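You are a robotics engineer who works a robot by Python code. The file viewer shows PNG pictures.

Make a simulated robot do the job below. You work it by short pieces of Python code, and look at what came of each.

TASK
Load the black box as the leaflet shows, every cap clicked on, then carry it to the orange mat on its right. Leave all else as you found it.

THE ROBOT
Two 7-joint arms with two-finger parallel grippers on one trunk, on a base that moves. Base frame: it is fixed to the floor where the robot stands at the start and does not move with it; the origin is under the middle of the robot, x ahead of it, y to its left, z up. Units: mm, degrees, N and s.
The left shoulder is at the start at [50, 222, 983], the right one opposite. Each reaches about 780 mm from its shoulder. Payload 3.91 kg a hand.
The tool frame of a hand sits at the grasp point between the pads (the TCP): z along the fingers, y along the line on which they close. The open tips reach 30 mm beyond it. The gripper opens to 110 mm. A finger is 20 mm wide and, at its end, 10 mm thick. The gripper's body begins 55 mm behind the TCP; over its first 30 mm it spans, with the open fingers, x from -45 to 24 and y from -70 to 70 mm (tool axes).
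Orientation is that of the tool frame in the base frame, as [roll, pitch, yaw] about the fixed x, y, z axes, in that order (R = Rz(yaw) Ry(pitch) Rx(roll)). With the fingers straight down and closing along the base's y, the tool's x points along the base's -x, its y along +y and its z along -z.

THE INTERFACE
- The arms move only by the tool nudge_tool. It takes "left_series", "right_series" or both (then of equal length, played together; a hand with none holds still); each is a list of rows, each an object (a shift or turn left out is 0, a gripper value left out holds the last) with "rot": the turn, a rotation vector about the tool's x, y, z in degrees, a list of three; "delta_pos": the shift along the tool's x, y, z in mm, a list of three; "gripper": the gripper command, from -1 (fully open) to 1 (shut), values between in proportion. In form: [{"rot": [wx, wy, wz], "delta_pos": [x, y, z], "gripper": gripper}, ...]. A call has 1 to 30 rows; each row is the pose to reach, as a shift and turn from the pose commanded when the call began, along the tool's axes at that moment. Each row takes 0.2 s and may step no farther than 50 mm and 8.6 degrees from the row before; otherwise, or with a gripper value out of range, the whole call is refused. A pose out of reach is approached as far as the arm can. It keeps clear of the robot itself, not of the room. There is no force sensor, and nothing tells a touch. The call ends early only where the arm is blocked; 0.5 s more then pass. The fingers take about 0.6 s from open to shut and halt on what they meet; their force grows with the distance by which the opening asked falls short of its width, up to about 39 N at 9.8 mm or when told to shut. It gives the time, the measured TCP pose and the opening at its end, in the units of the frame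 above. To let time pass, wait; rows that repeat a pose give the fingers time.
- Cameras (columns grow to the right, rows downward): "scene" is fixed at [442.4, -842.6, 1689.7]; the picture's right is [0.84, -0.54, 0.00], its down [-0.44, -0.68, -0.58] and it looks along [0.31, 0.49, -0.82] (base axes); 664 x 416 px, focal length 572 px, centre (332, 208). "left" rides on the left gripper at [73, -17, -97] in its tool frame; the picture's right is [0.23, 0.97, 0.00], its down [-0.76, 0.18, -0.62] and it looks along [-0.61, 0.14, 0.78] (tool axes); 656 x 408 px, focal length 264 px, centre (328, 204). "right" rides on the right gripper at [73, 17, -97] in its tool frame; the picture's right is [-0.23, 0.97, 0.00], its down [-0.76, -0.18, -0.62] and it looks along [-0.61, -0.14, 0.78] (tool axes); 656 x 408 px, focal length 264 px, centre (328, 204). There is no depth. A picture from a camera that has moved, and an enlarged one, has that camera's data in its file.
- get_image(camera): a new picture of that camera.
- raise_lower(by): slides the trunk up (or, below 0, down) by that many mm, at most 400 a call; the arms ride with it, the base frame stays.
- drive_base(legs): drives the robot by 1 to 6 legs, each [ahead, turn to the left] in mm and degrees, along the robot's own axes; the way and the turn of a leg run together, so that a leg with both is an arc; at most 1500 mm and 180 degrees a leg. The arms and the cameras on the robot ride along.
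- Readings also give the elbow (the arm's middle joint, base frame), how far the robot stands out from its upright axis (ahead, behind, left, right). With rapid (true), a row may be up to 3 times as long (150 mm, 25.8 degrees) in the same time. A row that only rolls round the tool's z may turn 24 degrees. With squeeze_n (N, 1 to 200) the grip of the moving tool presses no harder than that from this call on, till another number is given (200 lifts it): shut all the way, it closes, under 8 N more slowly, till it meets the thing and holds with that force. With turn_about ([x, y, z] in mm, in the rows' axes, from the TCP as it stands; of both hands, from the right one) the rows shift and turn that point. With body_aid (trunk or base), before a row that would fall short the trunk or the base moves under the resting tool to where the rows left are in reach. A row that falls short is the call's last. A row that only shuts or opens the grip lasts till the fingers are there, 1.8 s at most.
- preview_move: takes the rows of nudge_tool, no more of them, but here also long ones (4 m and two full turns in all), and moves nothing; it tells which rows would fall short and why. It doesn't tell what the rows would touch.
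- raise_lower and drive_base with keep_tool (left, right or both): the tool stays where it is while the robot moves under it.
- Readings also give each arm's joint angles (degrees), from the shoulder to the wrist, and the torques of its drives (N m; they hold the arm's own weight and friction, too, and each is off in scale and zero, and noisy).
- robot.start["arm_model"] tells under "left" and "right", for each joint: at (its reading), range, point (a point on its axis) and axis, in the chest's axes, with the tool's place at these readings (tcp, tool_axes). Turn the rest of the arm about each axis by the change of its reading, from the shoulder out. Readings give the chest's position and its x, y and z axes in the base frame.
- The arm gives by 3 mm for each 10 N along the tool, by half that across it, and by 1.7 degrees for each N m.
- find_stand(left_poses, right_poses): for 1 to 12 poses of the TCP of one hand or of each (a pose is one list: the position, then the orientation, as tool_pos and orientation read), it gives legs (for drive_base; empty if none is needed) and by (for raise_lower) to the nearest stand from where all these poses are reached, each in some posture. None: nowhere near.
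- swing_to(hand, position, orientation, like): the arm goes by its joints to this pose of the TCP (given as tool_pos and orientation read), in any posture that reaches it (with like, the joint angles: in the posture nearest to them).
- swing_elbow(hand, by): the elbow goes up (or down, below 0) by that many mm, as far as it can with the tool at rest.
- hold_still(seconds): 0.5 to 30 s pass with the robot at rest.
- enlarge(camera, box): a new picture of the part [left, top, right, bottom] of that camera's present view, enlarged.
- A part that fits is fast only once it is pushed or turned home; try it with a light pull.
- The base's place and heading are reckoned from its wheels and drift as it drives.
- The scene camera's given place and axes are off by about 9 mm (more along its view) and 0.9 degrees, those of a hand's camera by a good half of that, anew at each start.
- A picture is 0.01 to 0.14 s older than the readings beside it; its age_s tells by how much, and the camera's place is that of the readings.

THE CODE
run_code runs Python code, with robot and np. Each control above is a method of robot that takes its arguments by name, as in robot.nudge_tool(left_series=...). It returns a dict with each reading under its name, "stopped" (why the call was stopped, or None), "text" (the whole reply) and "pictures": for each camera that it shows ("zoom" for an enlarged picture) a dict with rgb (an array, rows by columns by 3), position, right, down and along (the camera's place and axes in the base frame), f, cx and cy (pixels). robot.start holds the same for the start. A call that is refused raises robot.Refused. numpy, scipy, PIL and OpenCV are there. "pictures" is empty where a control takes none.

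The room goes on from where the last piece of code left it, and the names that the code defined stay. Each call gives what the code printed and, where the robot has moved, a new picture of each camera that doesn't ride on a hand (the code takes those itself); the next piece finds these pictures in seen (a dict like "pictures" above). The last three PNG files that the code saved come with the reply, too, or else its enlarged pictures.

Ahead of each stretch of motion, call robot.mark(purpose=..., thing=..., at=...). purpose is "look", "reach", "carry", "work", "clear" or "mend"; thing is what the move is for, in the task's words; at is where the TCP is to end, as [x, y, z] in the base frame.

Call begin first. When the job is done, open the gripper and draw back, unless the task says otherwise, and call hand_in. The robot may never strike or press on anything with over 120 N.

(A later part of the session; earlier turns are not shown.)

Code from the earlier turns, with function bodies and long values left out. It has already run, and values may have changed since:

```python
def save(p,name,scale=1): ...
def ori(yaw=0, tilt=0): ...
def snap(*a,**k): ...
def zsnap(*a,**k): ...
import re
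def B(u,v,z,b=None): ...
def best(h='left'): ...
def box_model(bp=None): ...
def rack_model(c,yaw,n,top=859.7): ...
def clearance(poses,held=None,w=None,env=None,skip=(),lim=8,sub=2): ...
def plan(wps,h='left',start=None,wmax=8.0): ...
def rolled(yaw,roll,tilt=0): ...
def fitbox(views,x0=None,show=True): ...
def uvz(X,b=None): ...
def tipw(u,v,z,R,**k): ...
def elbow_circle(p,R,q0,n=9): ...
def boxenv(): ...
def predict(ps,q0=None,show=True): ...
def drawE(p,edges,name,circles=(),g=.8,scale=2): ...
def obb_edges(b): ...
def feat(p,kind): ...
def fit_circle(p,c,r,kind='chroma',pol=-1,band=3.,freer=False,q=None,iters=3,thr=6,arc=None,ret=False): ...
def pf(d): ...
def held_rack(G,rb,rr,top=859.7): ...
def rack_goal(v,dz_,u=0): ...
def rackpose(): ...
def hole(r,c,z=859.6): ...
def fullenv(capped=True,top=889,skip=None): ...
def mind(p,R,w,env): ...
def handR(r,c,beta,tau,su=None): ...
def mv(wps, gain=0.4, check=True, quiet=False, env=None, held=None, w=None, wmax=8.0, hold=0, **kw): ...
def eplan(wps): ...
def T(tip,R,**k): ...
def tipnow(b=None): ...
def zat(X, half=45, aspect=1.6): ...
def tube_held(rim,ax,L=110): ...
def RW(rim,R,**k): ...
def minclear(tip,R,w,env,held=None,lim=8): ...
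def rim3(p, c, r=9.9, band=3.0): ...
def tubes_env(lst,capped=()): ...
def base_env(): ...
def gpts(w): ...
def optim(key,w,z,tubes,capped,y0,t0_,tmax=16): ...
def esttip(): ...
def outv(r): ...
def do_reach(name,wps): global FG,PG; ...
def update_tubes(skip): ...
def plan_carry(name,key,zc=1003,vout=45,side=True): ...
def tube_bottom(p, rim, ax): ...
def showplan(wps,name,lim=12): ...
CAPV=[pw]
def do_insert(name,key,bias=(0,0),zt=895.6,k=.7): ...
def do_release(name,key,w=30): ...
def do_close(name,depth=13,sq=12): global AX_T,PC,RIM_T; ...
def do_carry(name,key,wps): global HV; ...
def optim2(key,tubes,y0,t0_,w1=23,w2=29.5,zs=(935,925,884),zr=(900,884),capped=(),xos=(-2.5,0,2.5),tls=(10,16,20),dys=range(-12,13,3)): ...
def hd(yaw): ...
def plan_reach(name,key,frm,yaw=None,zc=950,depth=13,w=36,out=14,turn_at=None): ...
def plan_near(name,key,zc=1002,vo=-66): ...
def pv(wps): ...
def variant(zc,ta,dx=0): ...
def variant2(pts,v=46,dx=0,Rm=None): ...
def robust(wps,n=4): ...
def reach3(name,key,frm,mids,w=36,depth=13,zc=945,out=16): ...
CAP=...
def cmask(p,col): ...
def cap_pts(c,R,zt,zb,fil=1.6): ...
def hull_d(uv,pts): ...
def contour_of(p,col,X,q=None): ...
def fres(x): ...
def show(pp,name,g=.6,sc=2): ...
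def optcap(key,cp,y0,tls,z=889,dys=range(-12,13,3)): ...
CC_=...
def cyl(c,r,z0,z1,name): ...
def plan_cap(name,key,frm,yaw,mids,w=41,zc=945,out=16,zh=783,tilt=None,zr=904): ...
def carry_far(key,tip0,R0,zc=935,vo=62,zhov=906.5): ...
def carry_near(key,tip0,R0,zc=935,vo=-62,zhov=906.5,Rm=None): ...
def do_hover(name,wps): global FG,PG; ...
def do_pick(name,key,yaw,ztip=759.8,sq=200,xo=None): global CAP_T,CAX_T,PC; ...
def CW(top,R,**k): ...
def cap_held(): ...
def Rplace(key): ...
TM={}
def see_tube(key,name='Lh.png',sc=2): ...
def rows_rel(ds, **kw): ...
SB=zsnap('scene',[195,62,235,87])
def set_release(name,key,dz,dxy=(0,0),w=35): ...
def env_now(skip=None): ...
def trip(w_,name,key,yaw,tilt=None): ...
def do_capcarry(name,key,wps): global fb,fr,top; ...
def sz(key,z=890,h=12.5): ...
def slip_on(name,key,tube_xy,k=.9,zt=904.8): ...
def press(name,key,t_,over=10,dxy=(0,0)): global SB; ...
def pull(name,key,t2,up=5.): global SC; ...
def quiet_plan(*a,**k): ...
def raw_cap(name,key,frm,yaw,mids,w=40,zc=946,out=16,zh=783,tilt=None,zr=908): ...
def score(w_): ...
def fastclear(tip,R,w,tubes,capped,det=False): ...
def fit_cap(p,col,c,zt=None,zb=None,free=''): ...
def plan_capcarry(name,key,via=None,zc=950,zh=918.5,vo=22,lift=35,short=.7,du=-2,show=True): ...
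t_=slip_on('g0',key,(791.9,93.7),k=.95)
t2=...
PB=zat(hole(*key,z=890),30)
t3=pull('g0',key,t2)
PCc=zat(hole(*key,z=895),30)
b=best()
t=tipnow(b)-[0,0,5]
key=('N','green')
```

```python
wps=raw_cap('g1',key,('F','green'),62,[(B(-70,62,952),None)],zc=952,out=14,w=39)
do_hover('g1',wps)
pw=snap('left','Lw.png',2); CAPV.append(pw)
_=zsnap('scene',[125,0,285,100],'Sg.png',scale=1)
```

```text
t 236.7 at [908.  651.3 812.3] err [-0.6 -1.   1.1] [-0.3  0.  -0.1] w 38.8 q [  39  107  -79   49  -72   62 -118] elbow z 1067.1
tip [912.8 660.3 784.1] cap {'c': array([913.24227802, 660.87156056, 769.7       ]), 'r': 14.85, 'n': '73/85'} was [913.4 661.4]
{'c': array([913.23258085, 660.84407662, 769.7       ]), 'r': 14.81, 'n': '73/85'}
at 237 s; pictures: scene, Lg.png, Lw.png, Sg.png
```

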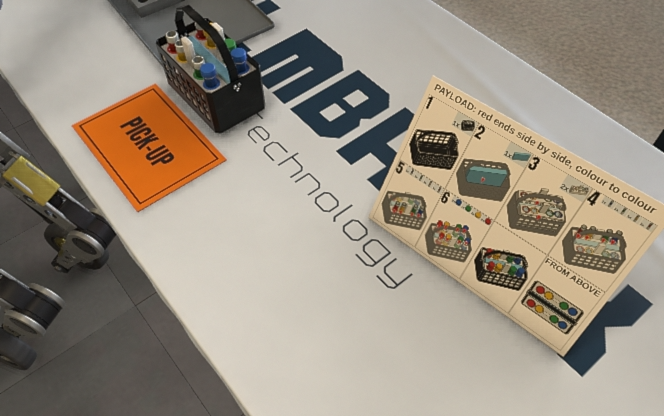

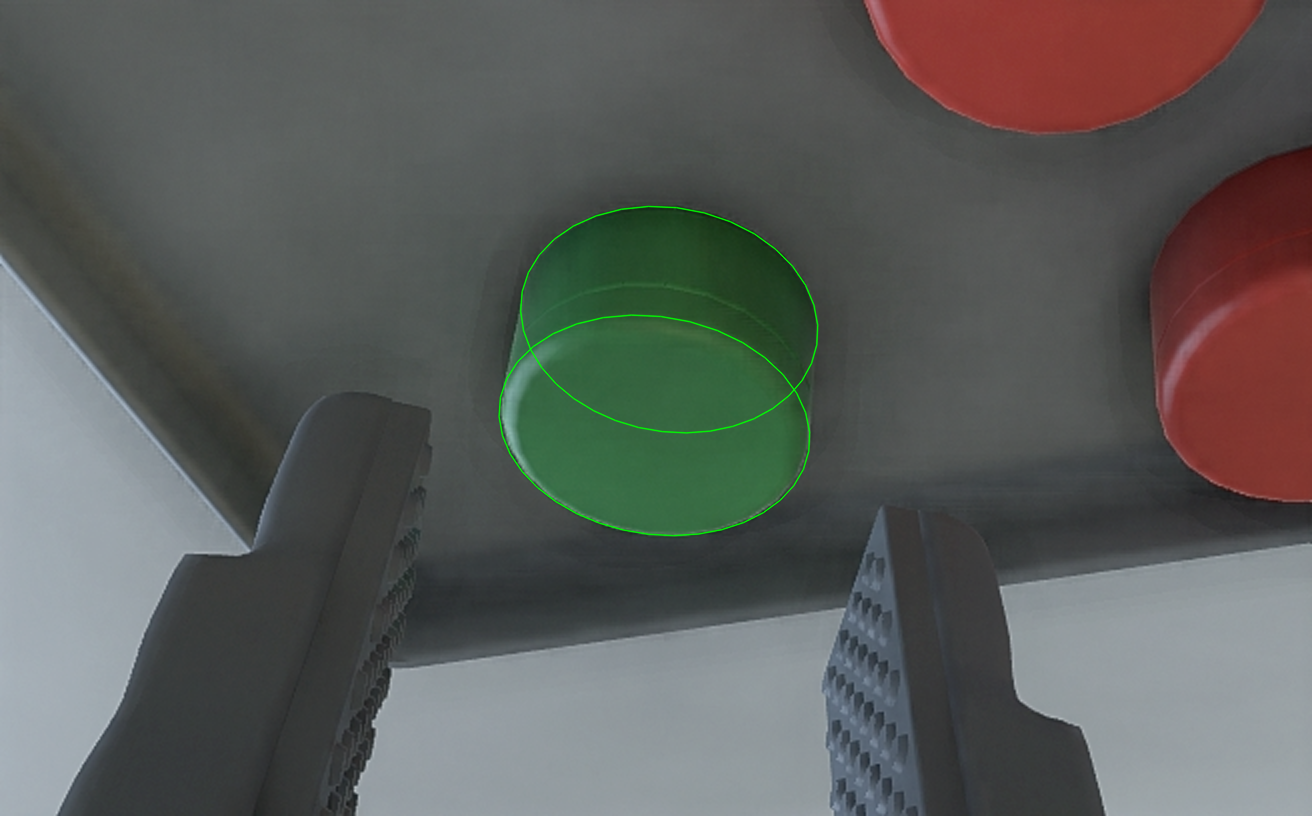

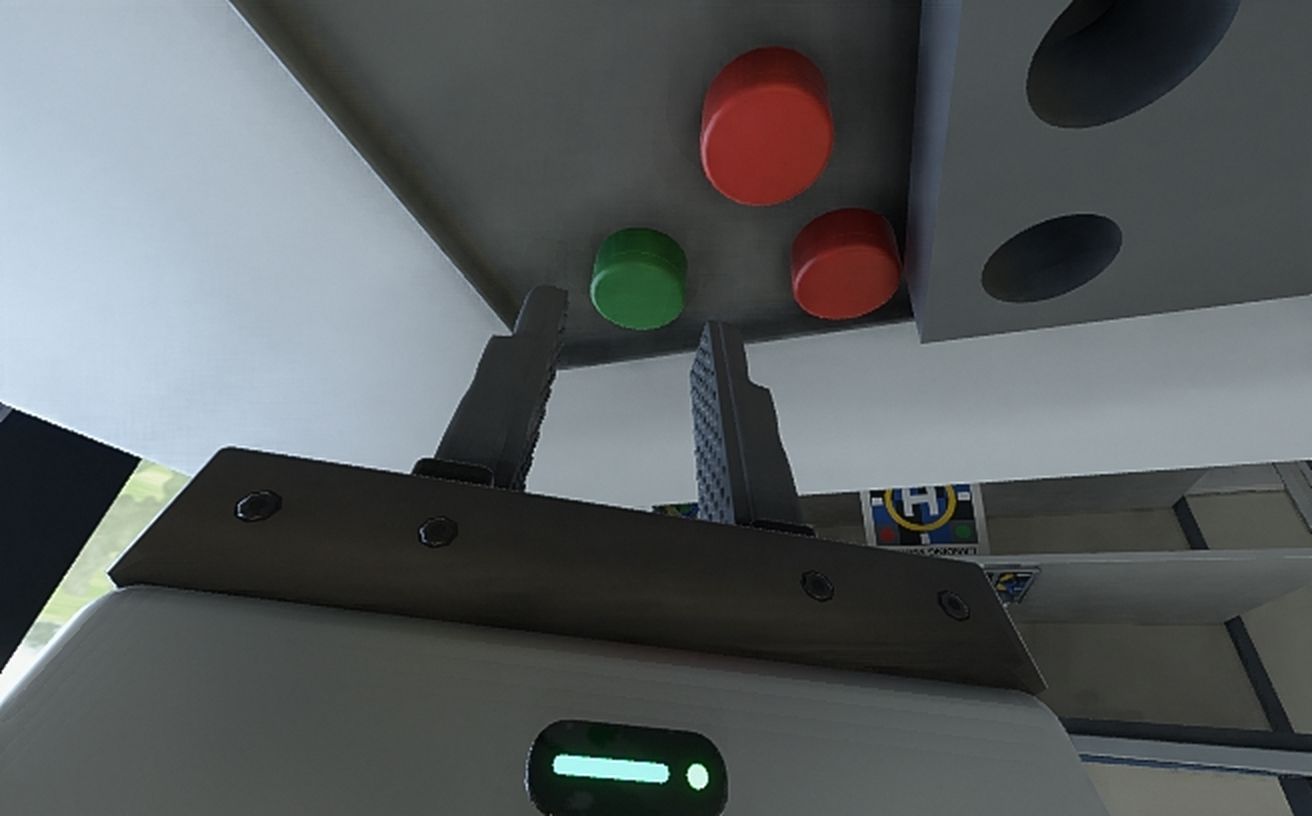

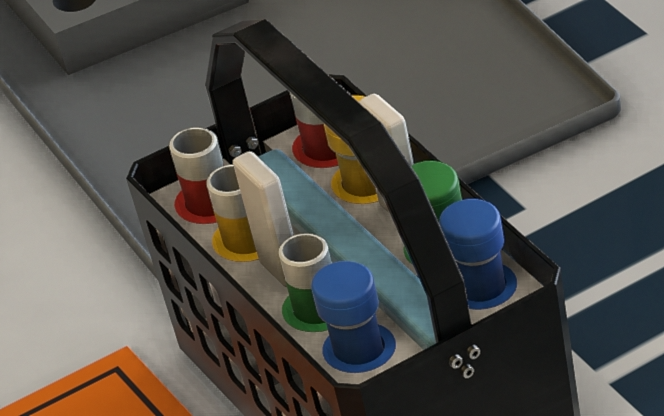

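```python
CORN=zsnap('left',[370,90,520,185])
do_pick('g1',key,62,ztip=760.0)
TM[key]=np.array([718.9,87.2,859.6])
wps=plan_capcarry('g1',key,via=[(B(-150,-52,952),None)],zc=954,lift=55,vo=20,du=3,short=1.5)
```

```text
down: tip [913.5 660.5 758.7] cap {'c': array([912.89191012, 660.77296954, 769.7       ]), 'r': 14.85, 'n': '62/82'} in tool [-3.7   0.69 19.6 ]
t 238.0 w 28.8 None shift [-0.  0. -0.] tip [913.5 660.5 758.7] cap {'c': array([913.65448554, 660.42557125, 769.7       ]), 'r': 14.85, 'n': '55/82'} CAP_T [-3.75 -0.17 19.62] EST-meas [-0.   1.1  0.9]
21 rows; near: [((4.0, 18), ('fin-', 'handle3')), ((4.5, 18), ('fin-', 'handle4')), ((5.1, 20), ('tip+', 'rackNtab')), ((5.5, 19), ('held0', 'rackNtab')), ((5.5, 20), ('held135', 'rackNtab')), ((7.8, 20), ('tip-', 'capNblue_60')), ((7.8, 20), ('tip-', 'capNblue_90')), ((8.5, 20), ('held0', 'capNblue_120')), ((8.5, 20), ('held0', 'capNblue_90')), ((8.5, 20), ('held135', 'capNblue_120')), ((8.5, 20), ('held135', 'capNblue_90')), ((8.5, 20), ('tip-', 'capNblue_30')), ((8.7, 19), ('held90', 'rackNtab'))]
   own: end q [-41. 146.  31.  86. -59.  88. -35.] max err 0.0 min elbow z 1060.0 max j6 92
(['ok', 'ok', 'ok', 'ok'], 'min j2', 106, 'max j6', 92, 'end', array([-41., 146.,  31.,  86., -59.,  88., -35.]))
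[-519  222  785] [-519  222  810] [-502  209  832] [-467  183  844] [-432  157  856] [-397  131  868] [-362  105  880] [-327   79  892] [-292   53  903] [-257   27  915] [-222    1  927] [-187  -25  939] [-148  -45  949] [-107  -53  952] [-66 -54 953] [-25 -55 953] [ 16 -56 954] [ 32 -47 944] [ 31 -37 932] [ 31 -36 923] [ 31 -36 918]
at 238 s; pictures: scene, Lg.png
```

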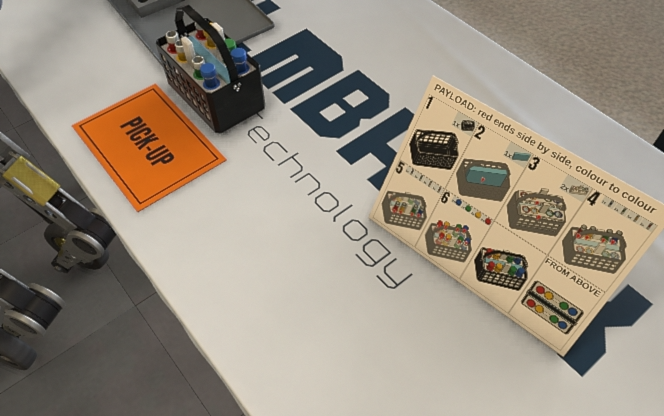

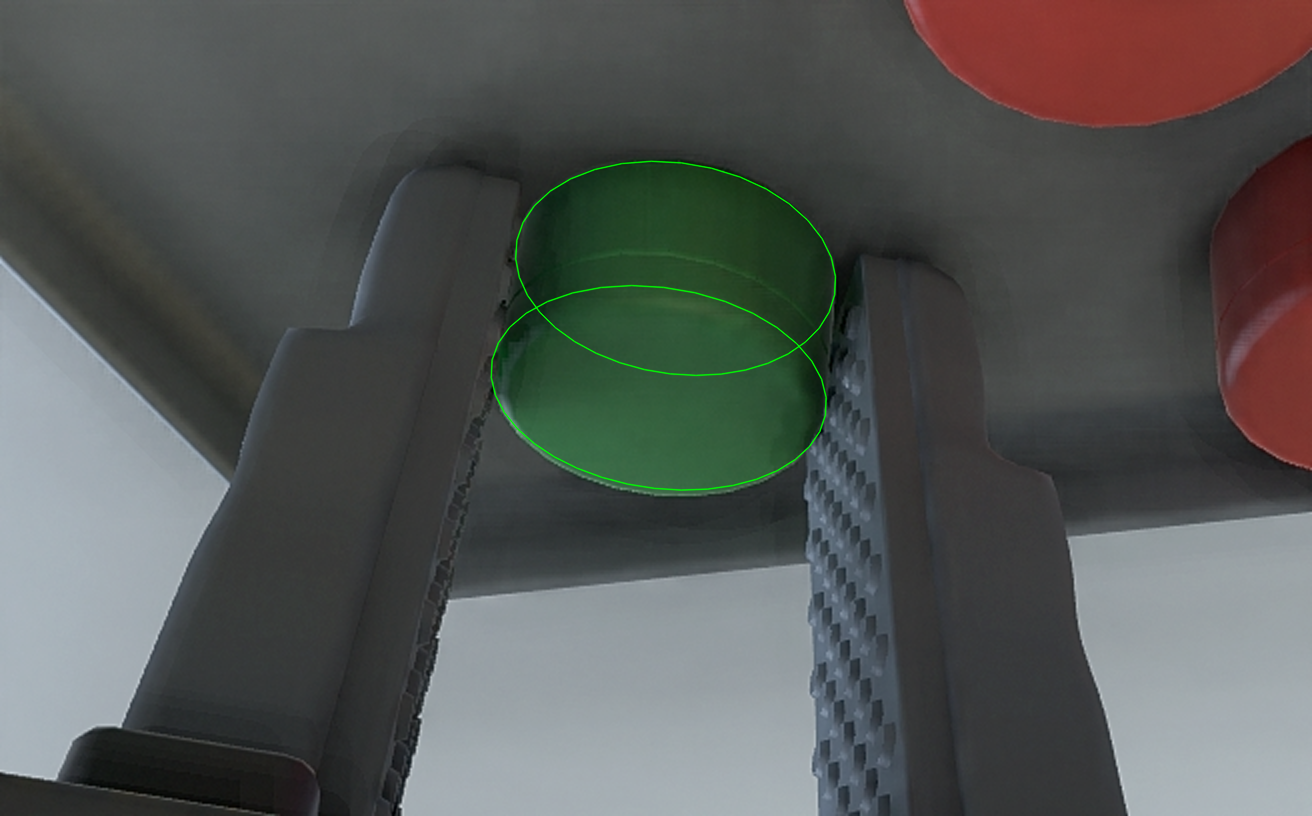

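```python
wps[-2]['p']+=outv('N')*2.5
wz=clearance(eplan(wps),cap_held(),28.8,env=env_now('g1'),lim=6,skip=[('held|tip','tray'),('held','tubeNgreen')],sub=3)
do_capcarry('g1',key,wps)
save(sz(key,900,16),'Sg.png',1)
```

```text
21 rows; near: [((5.0, 20), ('tip+', 'rackNtab')), ((5.2, 19), ('fin-', 'handle3')), ((5.3, 20), ('fin-', 'handle4')), ((5.5, 19), ('held0', 'rackNtab')), ((5.5, 20), ('held135', 'rackNtab'))]
t 242.5 at [713.7  77.5 934.5] err [ 0.9 -0.5 -1.2] [0.  0.  0.1] w 28.8 q [-45 141  39  87 -65  93 -32] elbow z 1166.0
cap top [718.3  86.6 917.3] ring (array([718.9,  87.4, 859.6]), 32) band (array([718.7,  87.7, 881.5]), 38) EST top [717.7  86.9 918.1]
at 243 s; pictures: scene, Lh.png, Sg.png
```

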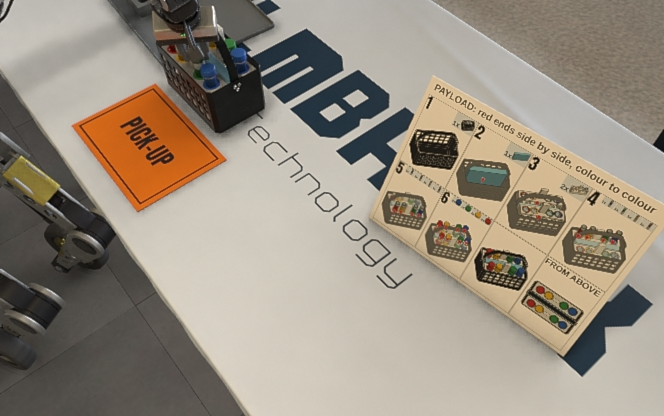

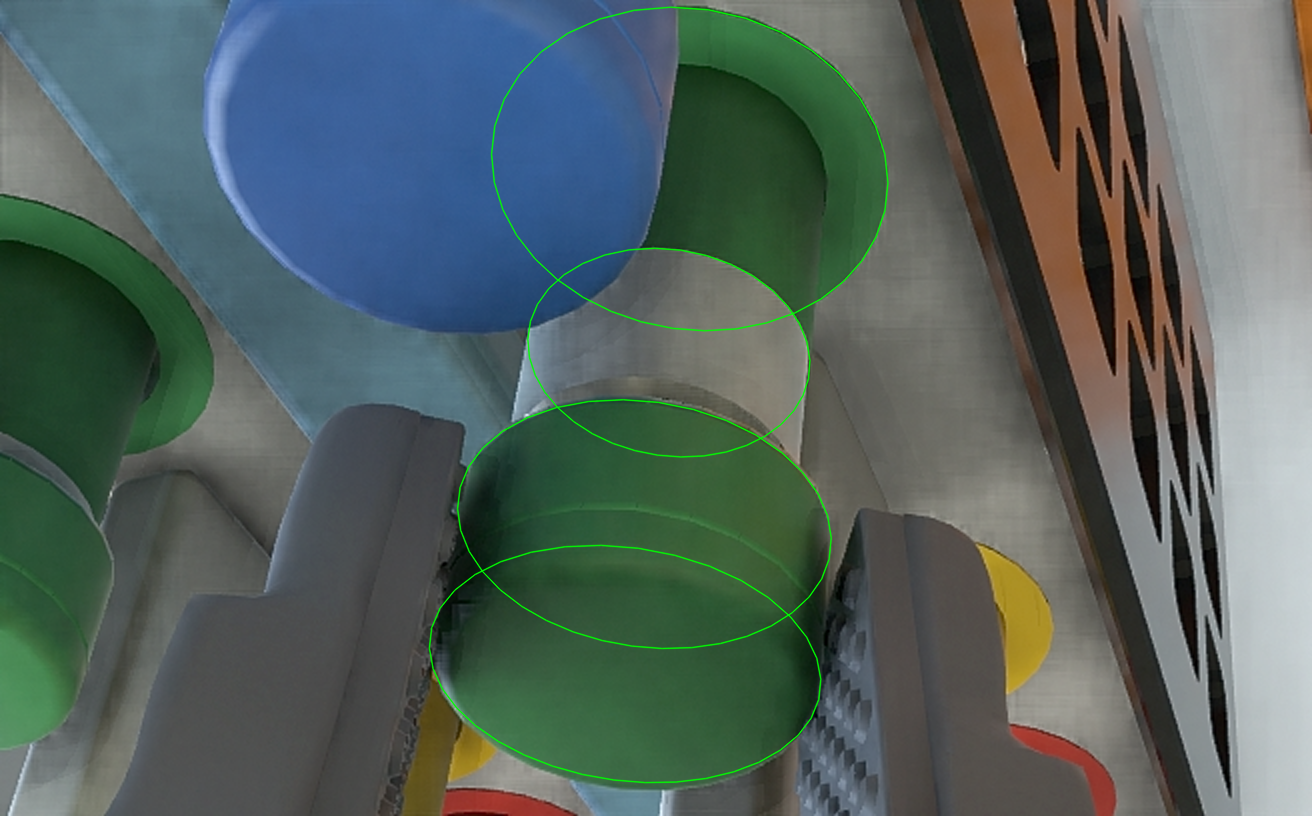

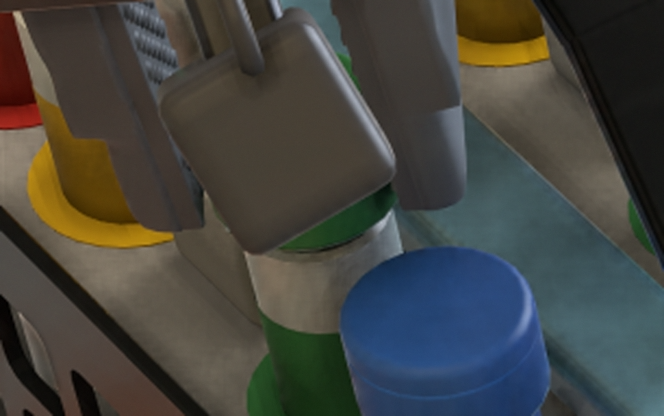

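```python
t_=slip_on('g1',key,(718.8,87.7),k=.95,zt=904.2)
if t_[2]<906.8:
    t2=press('g1',key,t_)
    save(SB,'Sg.png',1)
else: save(sz(key),'Sg.png',1)
PB=zat(hole(*key,z=890),30); save(PB,'Li.png',1)
```

```text
t 243.5 top [717.2  87.5 905.3] EST top [718.1  88.  905. ] w 28.8 tq [11.96, 4.37, 4.81, -2.63, -0.2, 0.14, 0.08] rot [-0.   0.   0.1]
corr [0.5 1.1] sank 12.0 of 13.1
t 244.3 top [717.8  85.7 900.9] EST top [718.1  88.  891.3] w 28.8 tq [4.0, 1.69, 0.87, 0.46, 0.6, -1.07, 0.07] rot [ 0.1 -0.6 -0. ]
at 244 s; pictures: scene, Sg.png, Li.png
```

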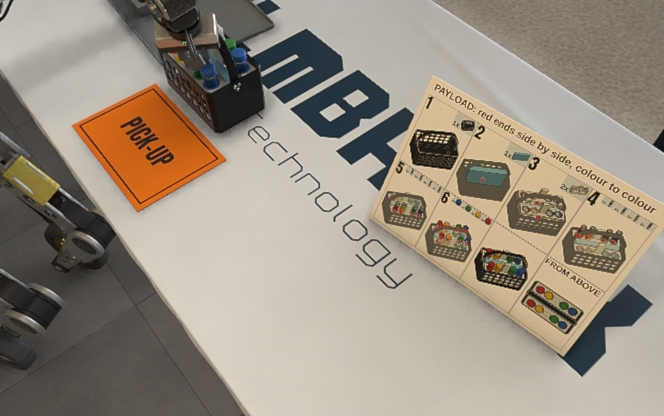

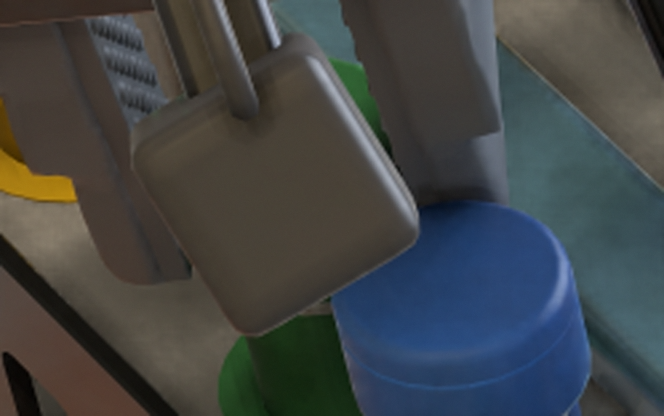

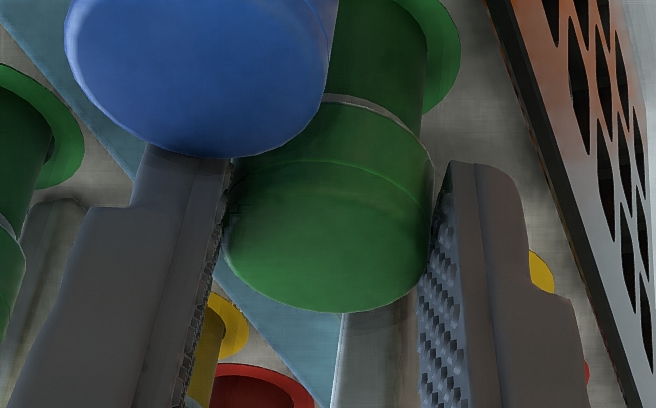

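```python
t3=pull('g1',key,t2)
PCc=zat(hole(*key,z=895),30); save(dict(PB,rgb=np.concatenate([PB['rgb'],PCc['rgb'][:PB['rgb'].shape[0]]],1)),'Li.png',1)
b=best(); t=tipnow(b)-[0,0,5]; print(t,fastclear(t,b[1],34,[('N','blue')],[('N','blue')],True))
```

```text
t 245.1 top [718.7  87.2 906.4] EST top [718.1  88.  906.6] w 28.6 tq [12.12, 4.33, 4.43, -3.3, -0.23, 0.24, 0.1] rot [0. 0. 0.]
[718.53935513  87.30297748 890.3746607 ] [(('N', 'blue'), 2.4), ('rackNtab', 4.4), ('handle4', 4.6), ('handle3', 8.4)]
at 245 s; pictures: scene, Sg.png, Li.png
```

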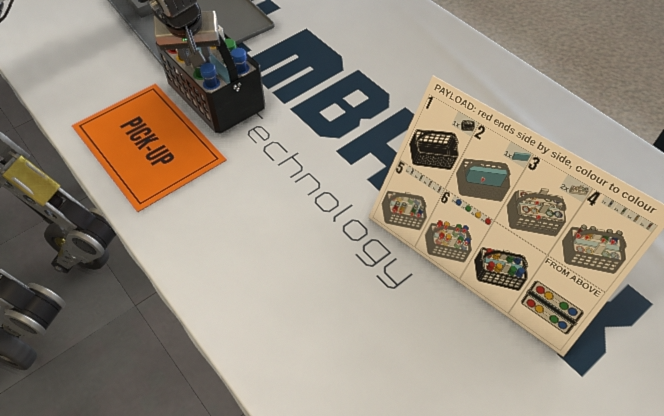

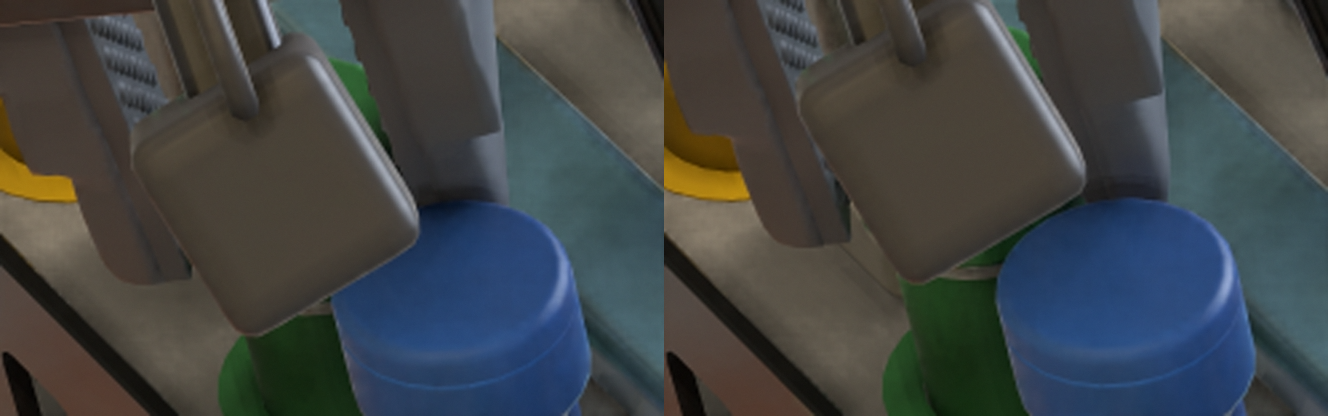

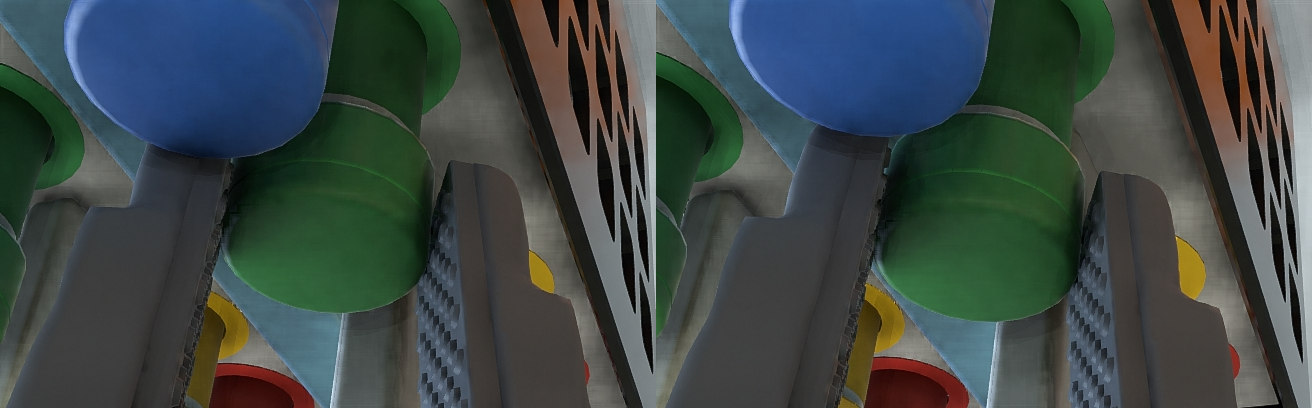

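```python
set_release('g1',key,901.3-t3[2],dxy=(-.3,.2),w=34)
key=('N','yellow'); CC_[key]=(132,-19,1.5)
for mids,yaw in (([(B(-125,-50,958),None)],84),([(B(-125,-52,958),ori(95,10))],168)):
    w_=raw_cap('y1',key,('N','green'),yaw,mids,zc=952,out=18,w=38); print(robust(w_)); trip(w_,'y1',key,yaw)
    wz=clearance(eplan(w_),env=env_now(),lim=9,skip=[('tip','(tube|cap)Ngreen')],sub=3)
    print('at the grasp',minclear(np.r_[CAP['y1'],759.8]+hd(yaw)*1.5,ori(yaw,-19),38,{k:v for k,v in env_now('y1').items() if k!='tray'},lim=12))
```

```text
t 245.7 w 33.9 None tip [718.3  87.9 890. ] EST tip [717.7  88.2 890.5]
(['ok', 'ok', 'ok', 'ok'], 'min j2', 100, 'max j6', 115, 'end', array([  67.,  100.,  -90.,   32.,  -51.,   89., -112.]))
84 33 max err 0.0
    [-37 139  92  99] [-21 123 108 105] [ 13 102 115 115] [ 48 116 109  96] [ 56 121  95  86] [ 60 117  72  85] [ 64 104  38  92] [ 67 100  32  88] [ 67 101  34  89] [ 64 119  73  78] [ 60 129  98  69] [ 53 135 116  64] [ 44 137 128  61] [ 23 133 127  59] [  6 131 121  56] [  4 130 121  53]
    elbow z 1188 1164 1079 1102 1097 1075 1038 1023 1027 1071 1104 1137 1174 1201 1207 1203
18 rows; near: [((4.1, 0), ('fin-', 'handle4')), ((4.7, 0), ('fin-', 'handle3')), ((5.3, 0), ('tip+', 'rackNtab')), ((7.5, 0), ('tip-', 'capNblue_60')), ((7.5, 0), ('tip-', 'capNblue_90')), ((7.9, 0), ('tip-', 'capNblue_30')), ((8.3, 17), ('tip+', 'stand'))]
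at the grasp [(5.6, ('fin+', 'stand')), (7.8, ('tip+', 'stand'))]
(['ok', 'ok', 'ok', 'ok'], 'min j2', 100, 'max j6', 114, 'end', array([ 66., 122., -90.,  79., -72.,  54.,  -3.]))
168 35 max err 0.0
    [-38 139  90  99] [-24 124 102 102] [ -4 105 110 112] [ 44 109 111 104] [ 53 121 109  88] [ 57 126 102  77] [ 61 127  93  67] [ 65 125  82  60] [ 68 122  79  54] [ 68 122  79  55] [ 64 129  96  59] [ 63 133 111  63] [ 61 133 123  68] [ 57 126 130  75] [ 38 108 127  84] [  2 105 121  81] [  2 103 121  80]
    elbow z 1188 1167 1096 1085 1106 1105 1095 1078 1064 1065 1089 1104 1111 1113 1090 1094 1084
20 rows; near: [((4.1, 0), ('fin-', 'handle4')), ((4.7, 0), ('fin-', 'handle3')), ((5.3, 0), ('tip+', 'rackNtab')), ((7.5, 0), ('tip-', 'capNblue_60')), ((7.5, 0), ('tip-', 'capNblue_90')), ((7.9, 0), ('tip-', 'capNblue_30'))]
at the grasp [(8.8, ('fin+', 'stand')), (11.0, ('tip+', 'stand'))]
at 246 s; pictures: scene
```

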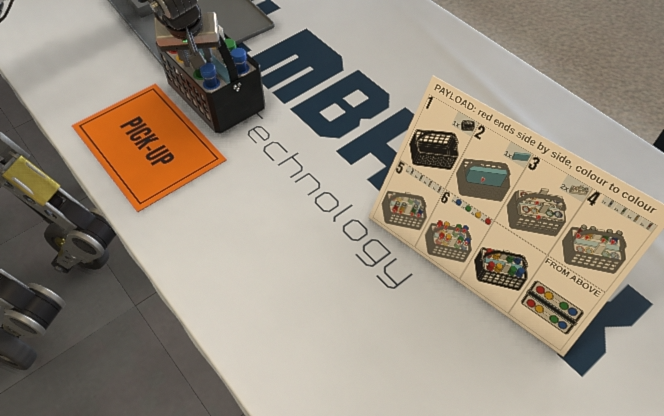

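```python
wps=raw_cap('y1',key,('N','green'),84,[(B(-125,-50,958),None)],zc=952,out=18,w=38)
do_hover('y1',wps)
_=zsnap('scene',[125,0,285,100],'Sg.png',scale=1)
```

```text
t 249.8 at [878.8 568.8 809.9] err [ 0.7 -0.6 -1.4] [ 0.   0.1 -0.2] w 36.8 q [  60  101  -88   32  -45   87 -113] elbow z 1032.3
tip [877.7 559.1 781.6] cap {'c': array([876.63162113, 558.09790399, 769.7       ]), 'r': 14.85, 'n': '89/95'} was [876.9 558.1]
{'c': array([876.60747471, 558.07907944, 769.7       ]), 'r': 14.98, 'n': '95/95'}
at 250 s; pictures: scene, Lg.png, Sg.png
```

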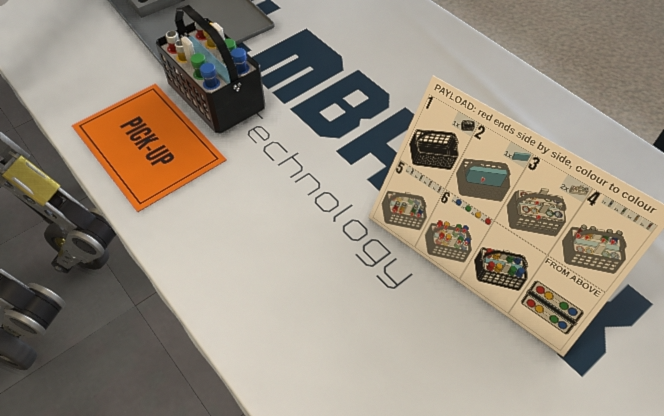

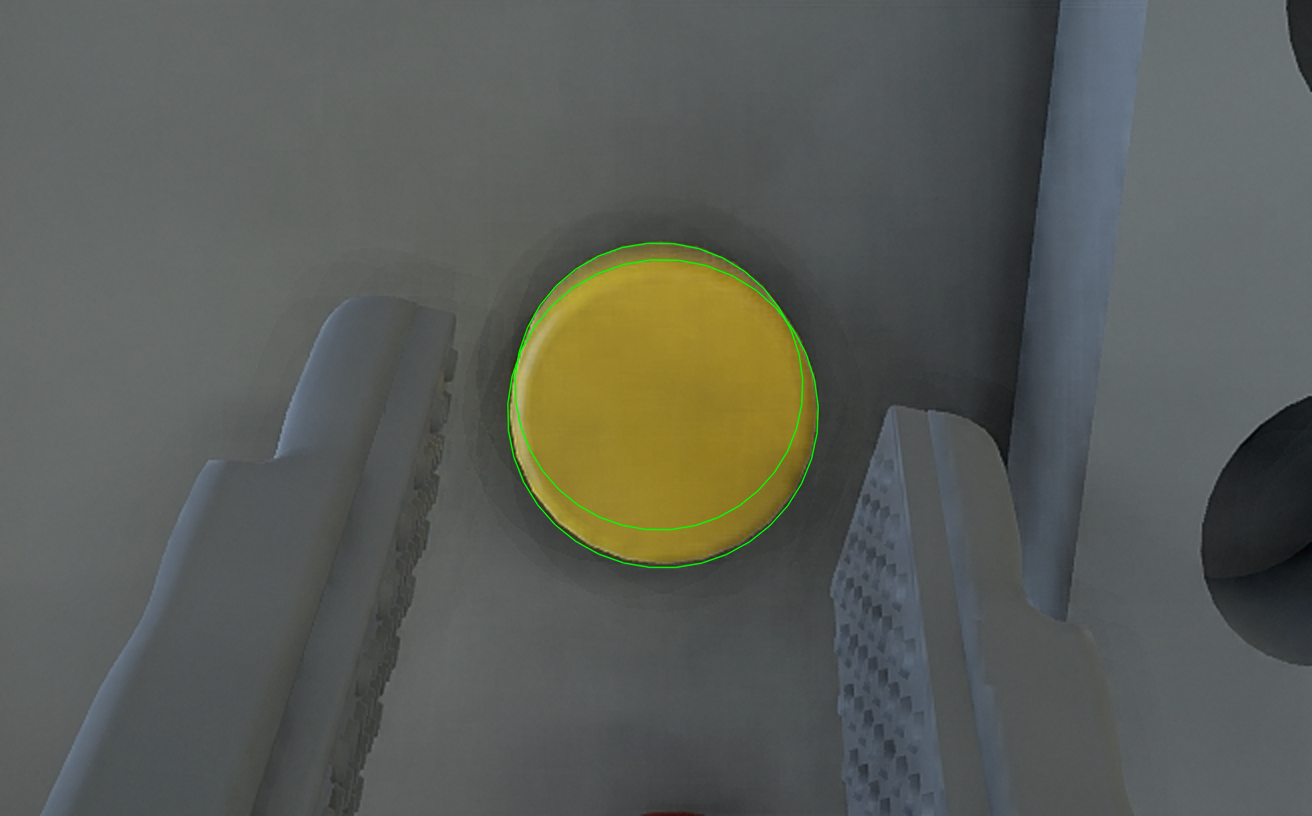

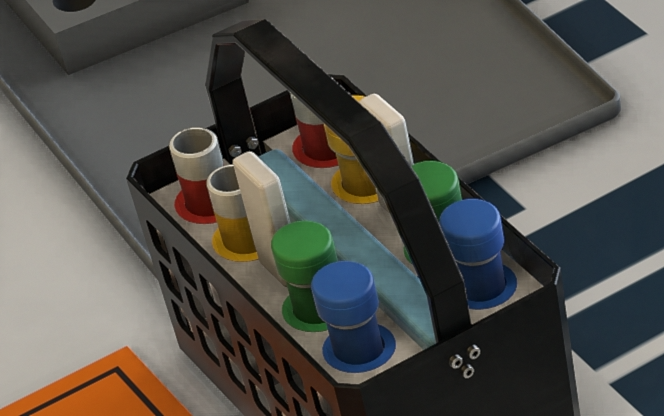

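```python
do_pick('y1',key,84,ztip=760.0)
TM[key]=np.array([711.0,154.8,859.6])
wps=plan_capcarry('y1',key,via=[(B(-150,-52,945),None)],zc=946,lift=55,vo=20,du=-4,short=1.5)
```

```text
down: tip [876.  560.  758.6] cap {'c': array([876.34972117, 558.24000812, 769.7       ]), 'r': 14.85, 'n': '83/90'} in tool [ 5.22 -0.48 20.  ]
t 251.8 w 28.6 None shift [ 0. -0. -0.] tip [876.  560.1 758.5] cap {'c': array([875.95489956, 558.35448185, 769.7       ]), 'r': 14.85, 'n': '79/93'} CAP_T [ 5.29 -0.08 19.92] EST-meas [ 0.2 -0.1  2. ]
17 rows; near: [((5.2, 15), ('held0', 'rackNtab')), ((5.2, 15), ('held45', 'rackNtab')), ((5.7, 15), ('tip+', 'rackNtab')), ((5.8, 14), ('fin-', 'handle2')), ((7.8, 16), ('held90', 'rackNtab')), ((8.5, 14), ('fin-', 'handle3'))]
   own: end q [  2. 143. -12. 121. -52.  42.  24.] max err 0.0 min elbow z 1028.0 max j6 90
(['ok', 'ok', 'ok', 'ok'], 'min j2', 100, 'max j6', 90, 'end', array([  2., 143., -12., 121., -52.,  42.,  24.]))
[-420  174  786] [-420  174  810] [-406  162  833] [-374  135  847] [-342  109  861] [-310   82  875] [-278   56  888] [-247   30  902] [-215    3  916] [-184  -23  930] [-148  -44  941] [-108  -54  945] [-68 -55 946] [-40 -50 941] [-38 -38 931] [-37 -36 923] [-37 -36 918]
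at 252 s; pictures: scene, Lg.png
```

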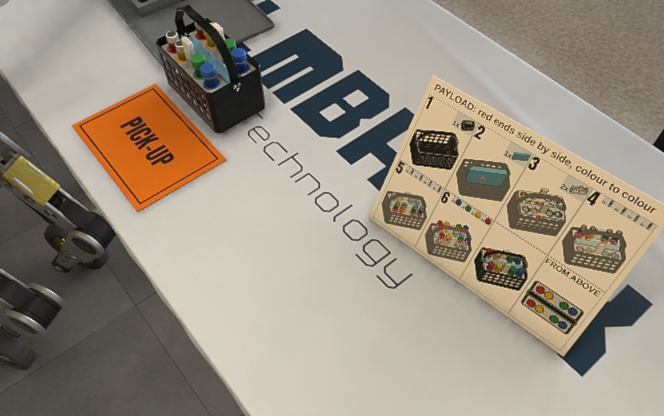

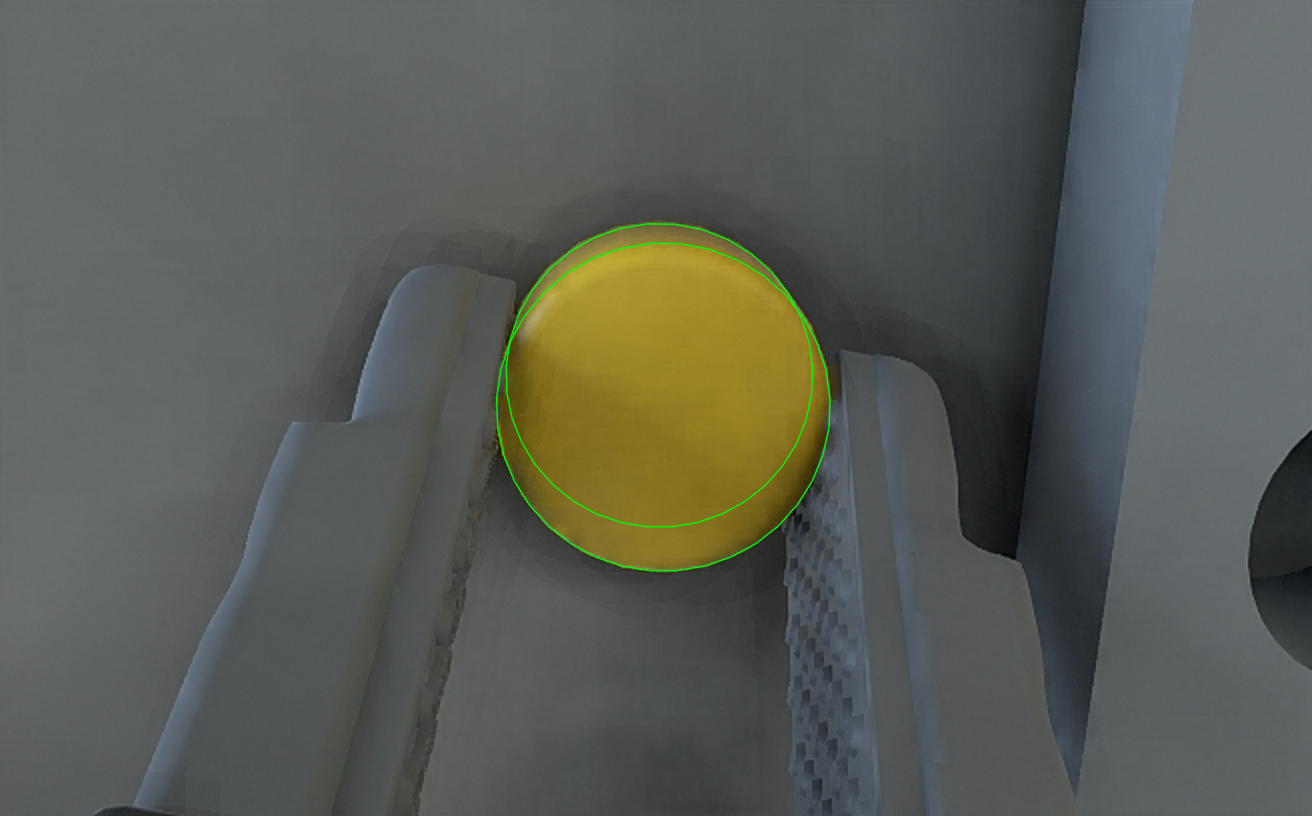

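```python
for w_ in wps[-2:]: w_['p']+=[0,1.2,2.0]
do_capcarry('y1',key,wps)
save(sz(key,900,16),'Sg.png',1)
```

```text
t 255.7 at [701.4 163.  935.9] err [-0.4 -1.3 -1.7] [ 0.  -0.   0.2] w 28.6 q [  6 122  -2 122 -73  62  38] elbow z 1169.2
cap top [709.2 154.6 918.8] ring (array([711.2, 155. , 859.6]), 44) band (array([710.8, 155.3, 881.5]), 31) EST top [709.4 155.5 920. ]
at 256 s; pictures: scene, Lh.png, Sg.png
```

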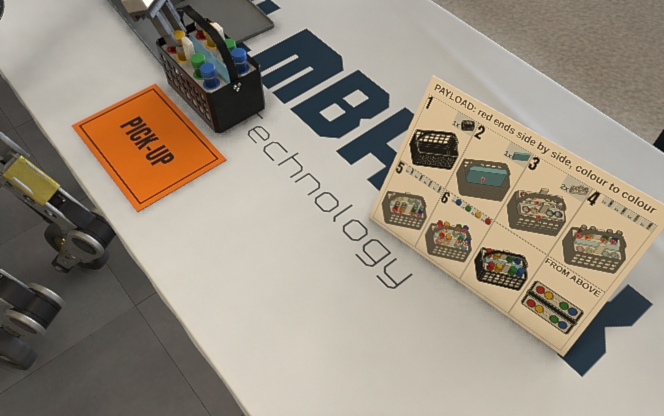

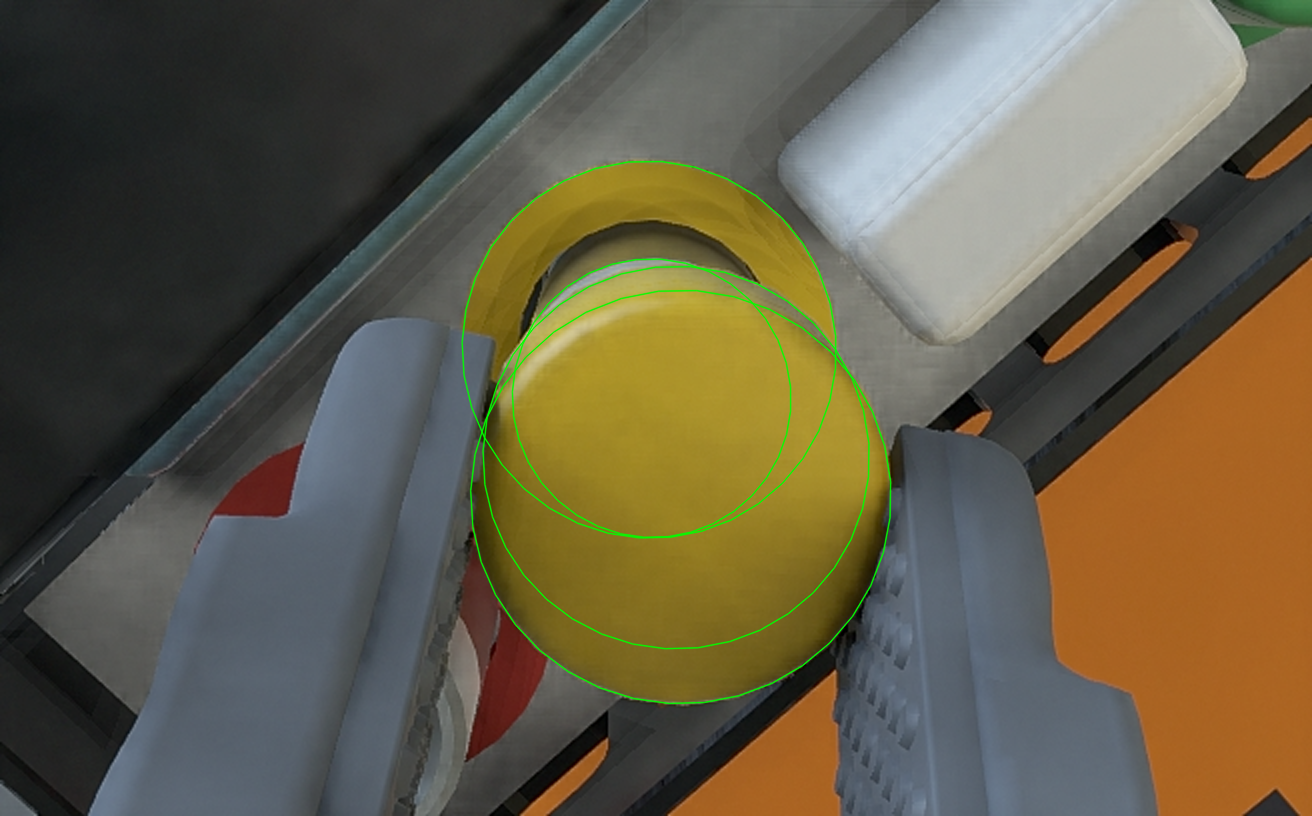

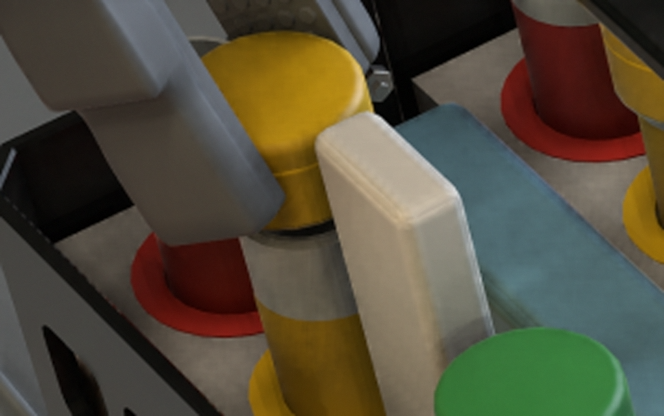

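```python
t_=slip_on('y1',key,(710.7,155.3),k=.65,zt=904.4)
if t_[2]<906.8:
    t2=press('y1',key,t_)
    save(SB,'Sg.png',1)
else: save(sz(key),'Sg.png',1)
PB=zat(hole(*key,z=890),30); save(PB,'Li.png',1)
```

```text
t 256.6 top [712. 156. 905.] EST top [710.4 155.9 905.6] w 28.6 tq [6.18, 7.81, 4.95, -2.07, -0.3, -0.39, 0.06] rot [ 0.  -0.1  0.1]
corr [1.  0.5] sank 13.8 of 14.4
t 257.4 top [709.7 154.2 900.7] EST top [710.4 155.9 892.2] w 28.6 tq [-0.35, 5.76, -0.4, 1.01, 0.27, 0.41, 0.12] rot [-0.7 -0.8  0.2]
at 257 s; pictures: scene, Sg.png, Li.png
```

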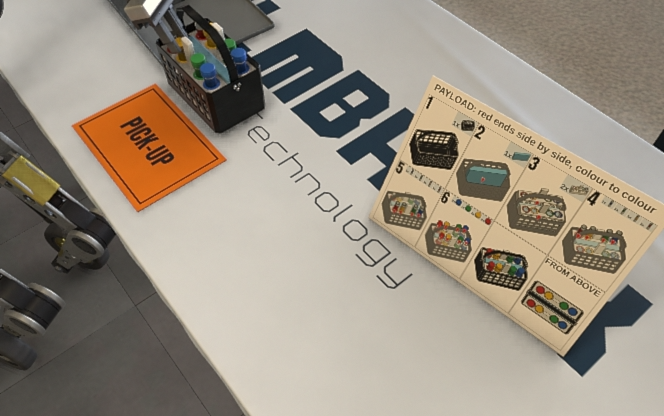

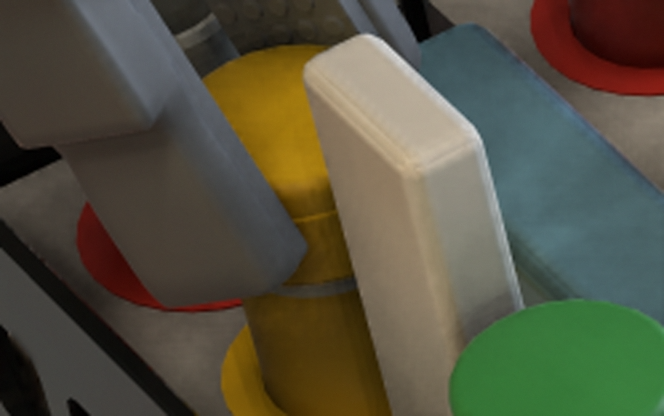

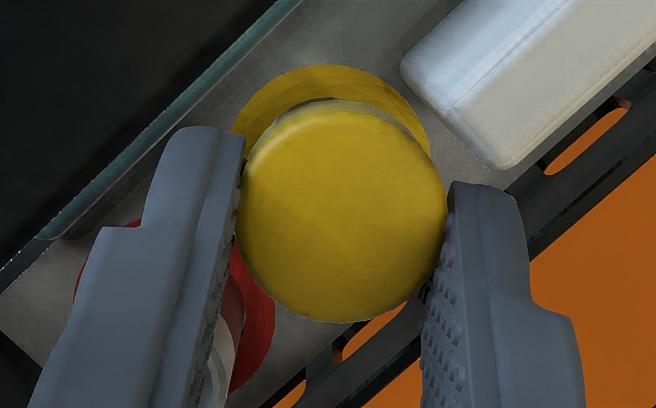

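```python
t3=pull('y1',key,t2)
b=best(); t=tipnow(b)-[0,0,5]; print(t,fastclear(t,b[1],34.5,[('N','red')],[],True))
```

```text
t 258.2 top [711.  155.5 905.9] EST top [710.4 155.9 906.6] w 28.6 tq [4.85, 8.61, 5.0, -2.48, -0.16, -0.15, 0.06] rot [-0.1 -0.2  0.2]
[709.83684448 156.70462382 889.63527138] [(('N', 'red'), 3.7), ('rackNtab', 5.1), ('handle2', 5.8), ('handle1', 9.5)]
at 258 s; pictures: scene, Sg.png
```

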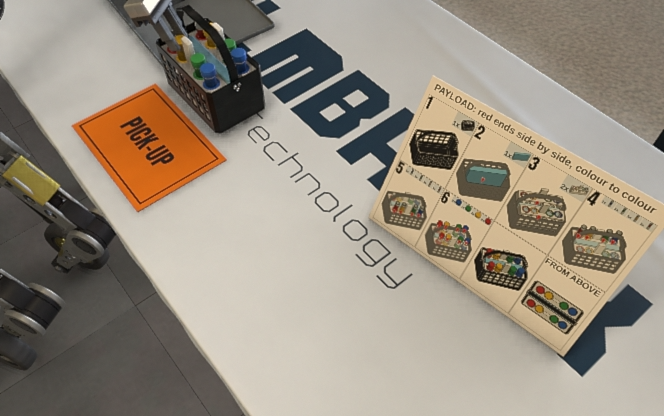

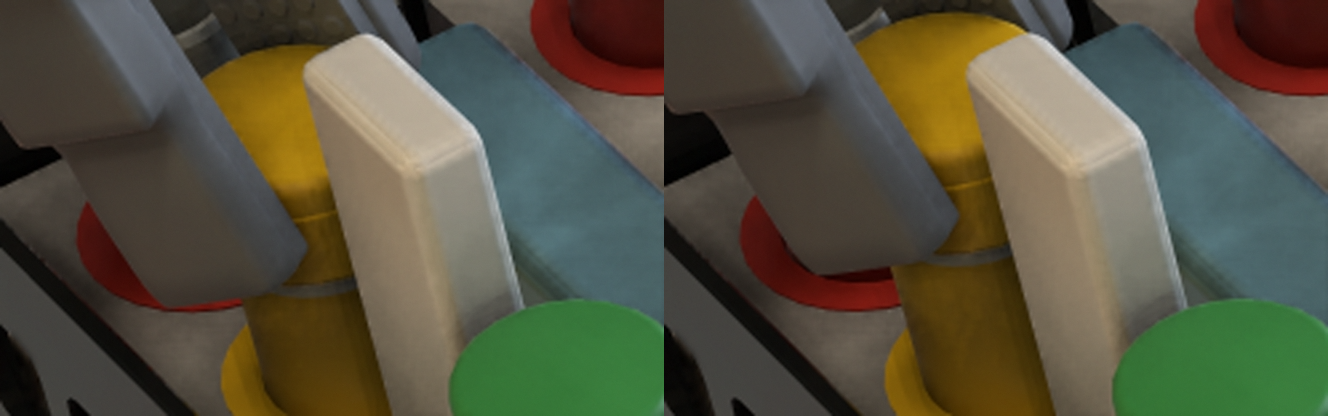

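```python
set_release('y1',key,901.0-t3[2],dxy=(0,0),w=34.5)
key=('N','red')
for name,tl,xo in (('r0',-17,2),('r0',-17,0),('r0',-14,1)):
    e={k:v for k,v in env_now(name).items() if re.match('c[rgby]|stand|rim',k)}; row=[]
    for yaw in range(150,211,5):
        Rg=ori(yaw,tl); tip=np.r_[CAP[name],759.5]+hd(yaw)*xo; m=minclear(tip,Rg,37,e,lim=12)
        row.append(f"{yaw}:{m[0][0] if m else 12}{m[0][1][1][:3] if m else ''}")
    print(name,tl,xo,*row)
```

```text
t 258.9 w 34.3 None tip [709.8 156.6 890.3] EST tip [709.2 157.2 890.5]
r0 -17 2 150:-1.2sta 155:0.5sta 160:2.3sta 165:4.0cr1 170:3.4cr1 175:3.1cr1 180:4.0cr1 185:5.1cr1 190:6.0cr1 195:6.6cr1 200:4.4sta 205:2.5sta 210:0.8sta
r0 -17 0 150:0.5sta 155:2.2sta 160:3.8sta 165:5.3cr1 170:4.6cr1 175:4.1cr1 180:4.2cr1 185:5.1cr1 190:6.0cr1 195:6.6cr1 200:6.2sta 205:4.1sta 210:2.4sta
r0 -14 1 150:0.7sta 155:2.4sta 160:4.5sta 165:5.3cr1 170:4.6cr1 175:4.1cr1 180:4.1cr1 185:5.1cr1 190:6.0cr1 195:6.6cr1 200:6.9sta 205:4.8sta 210:2.7sta
at 259 s; pictures: scene
```

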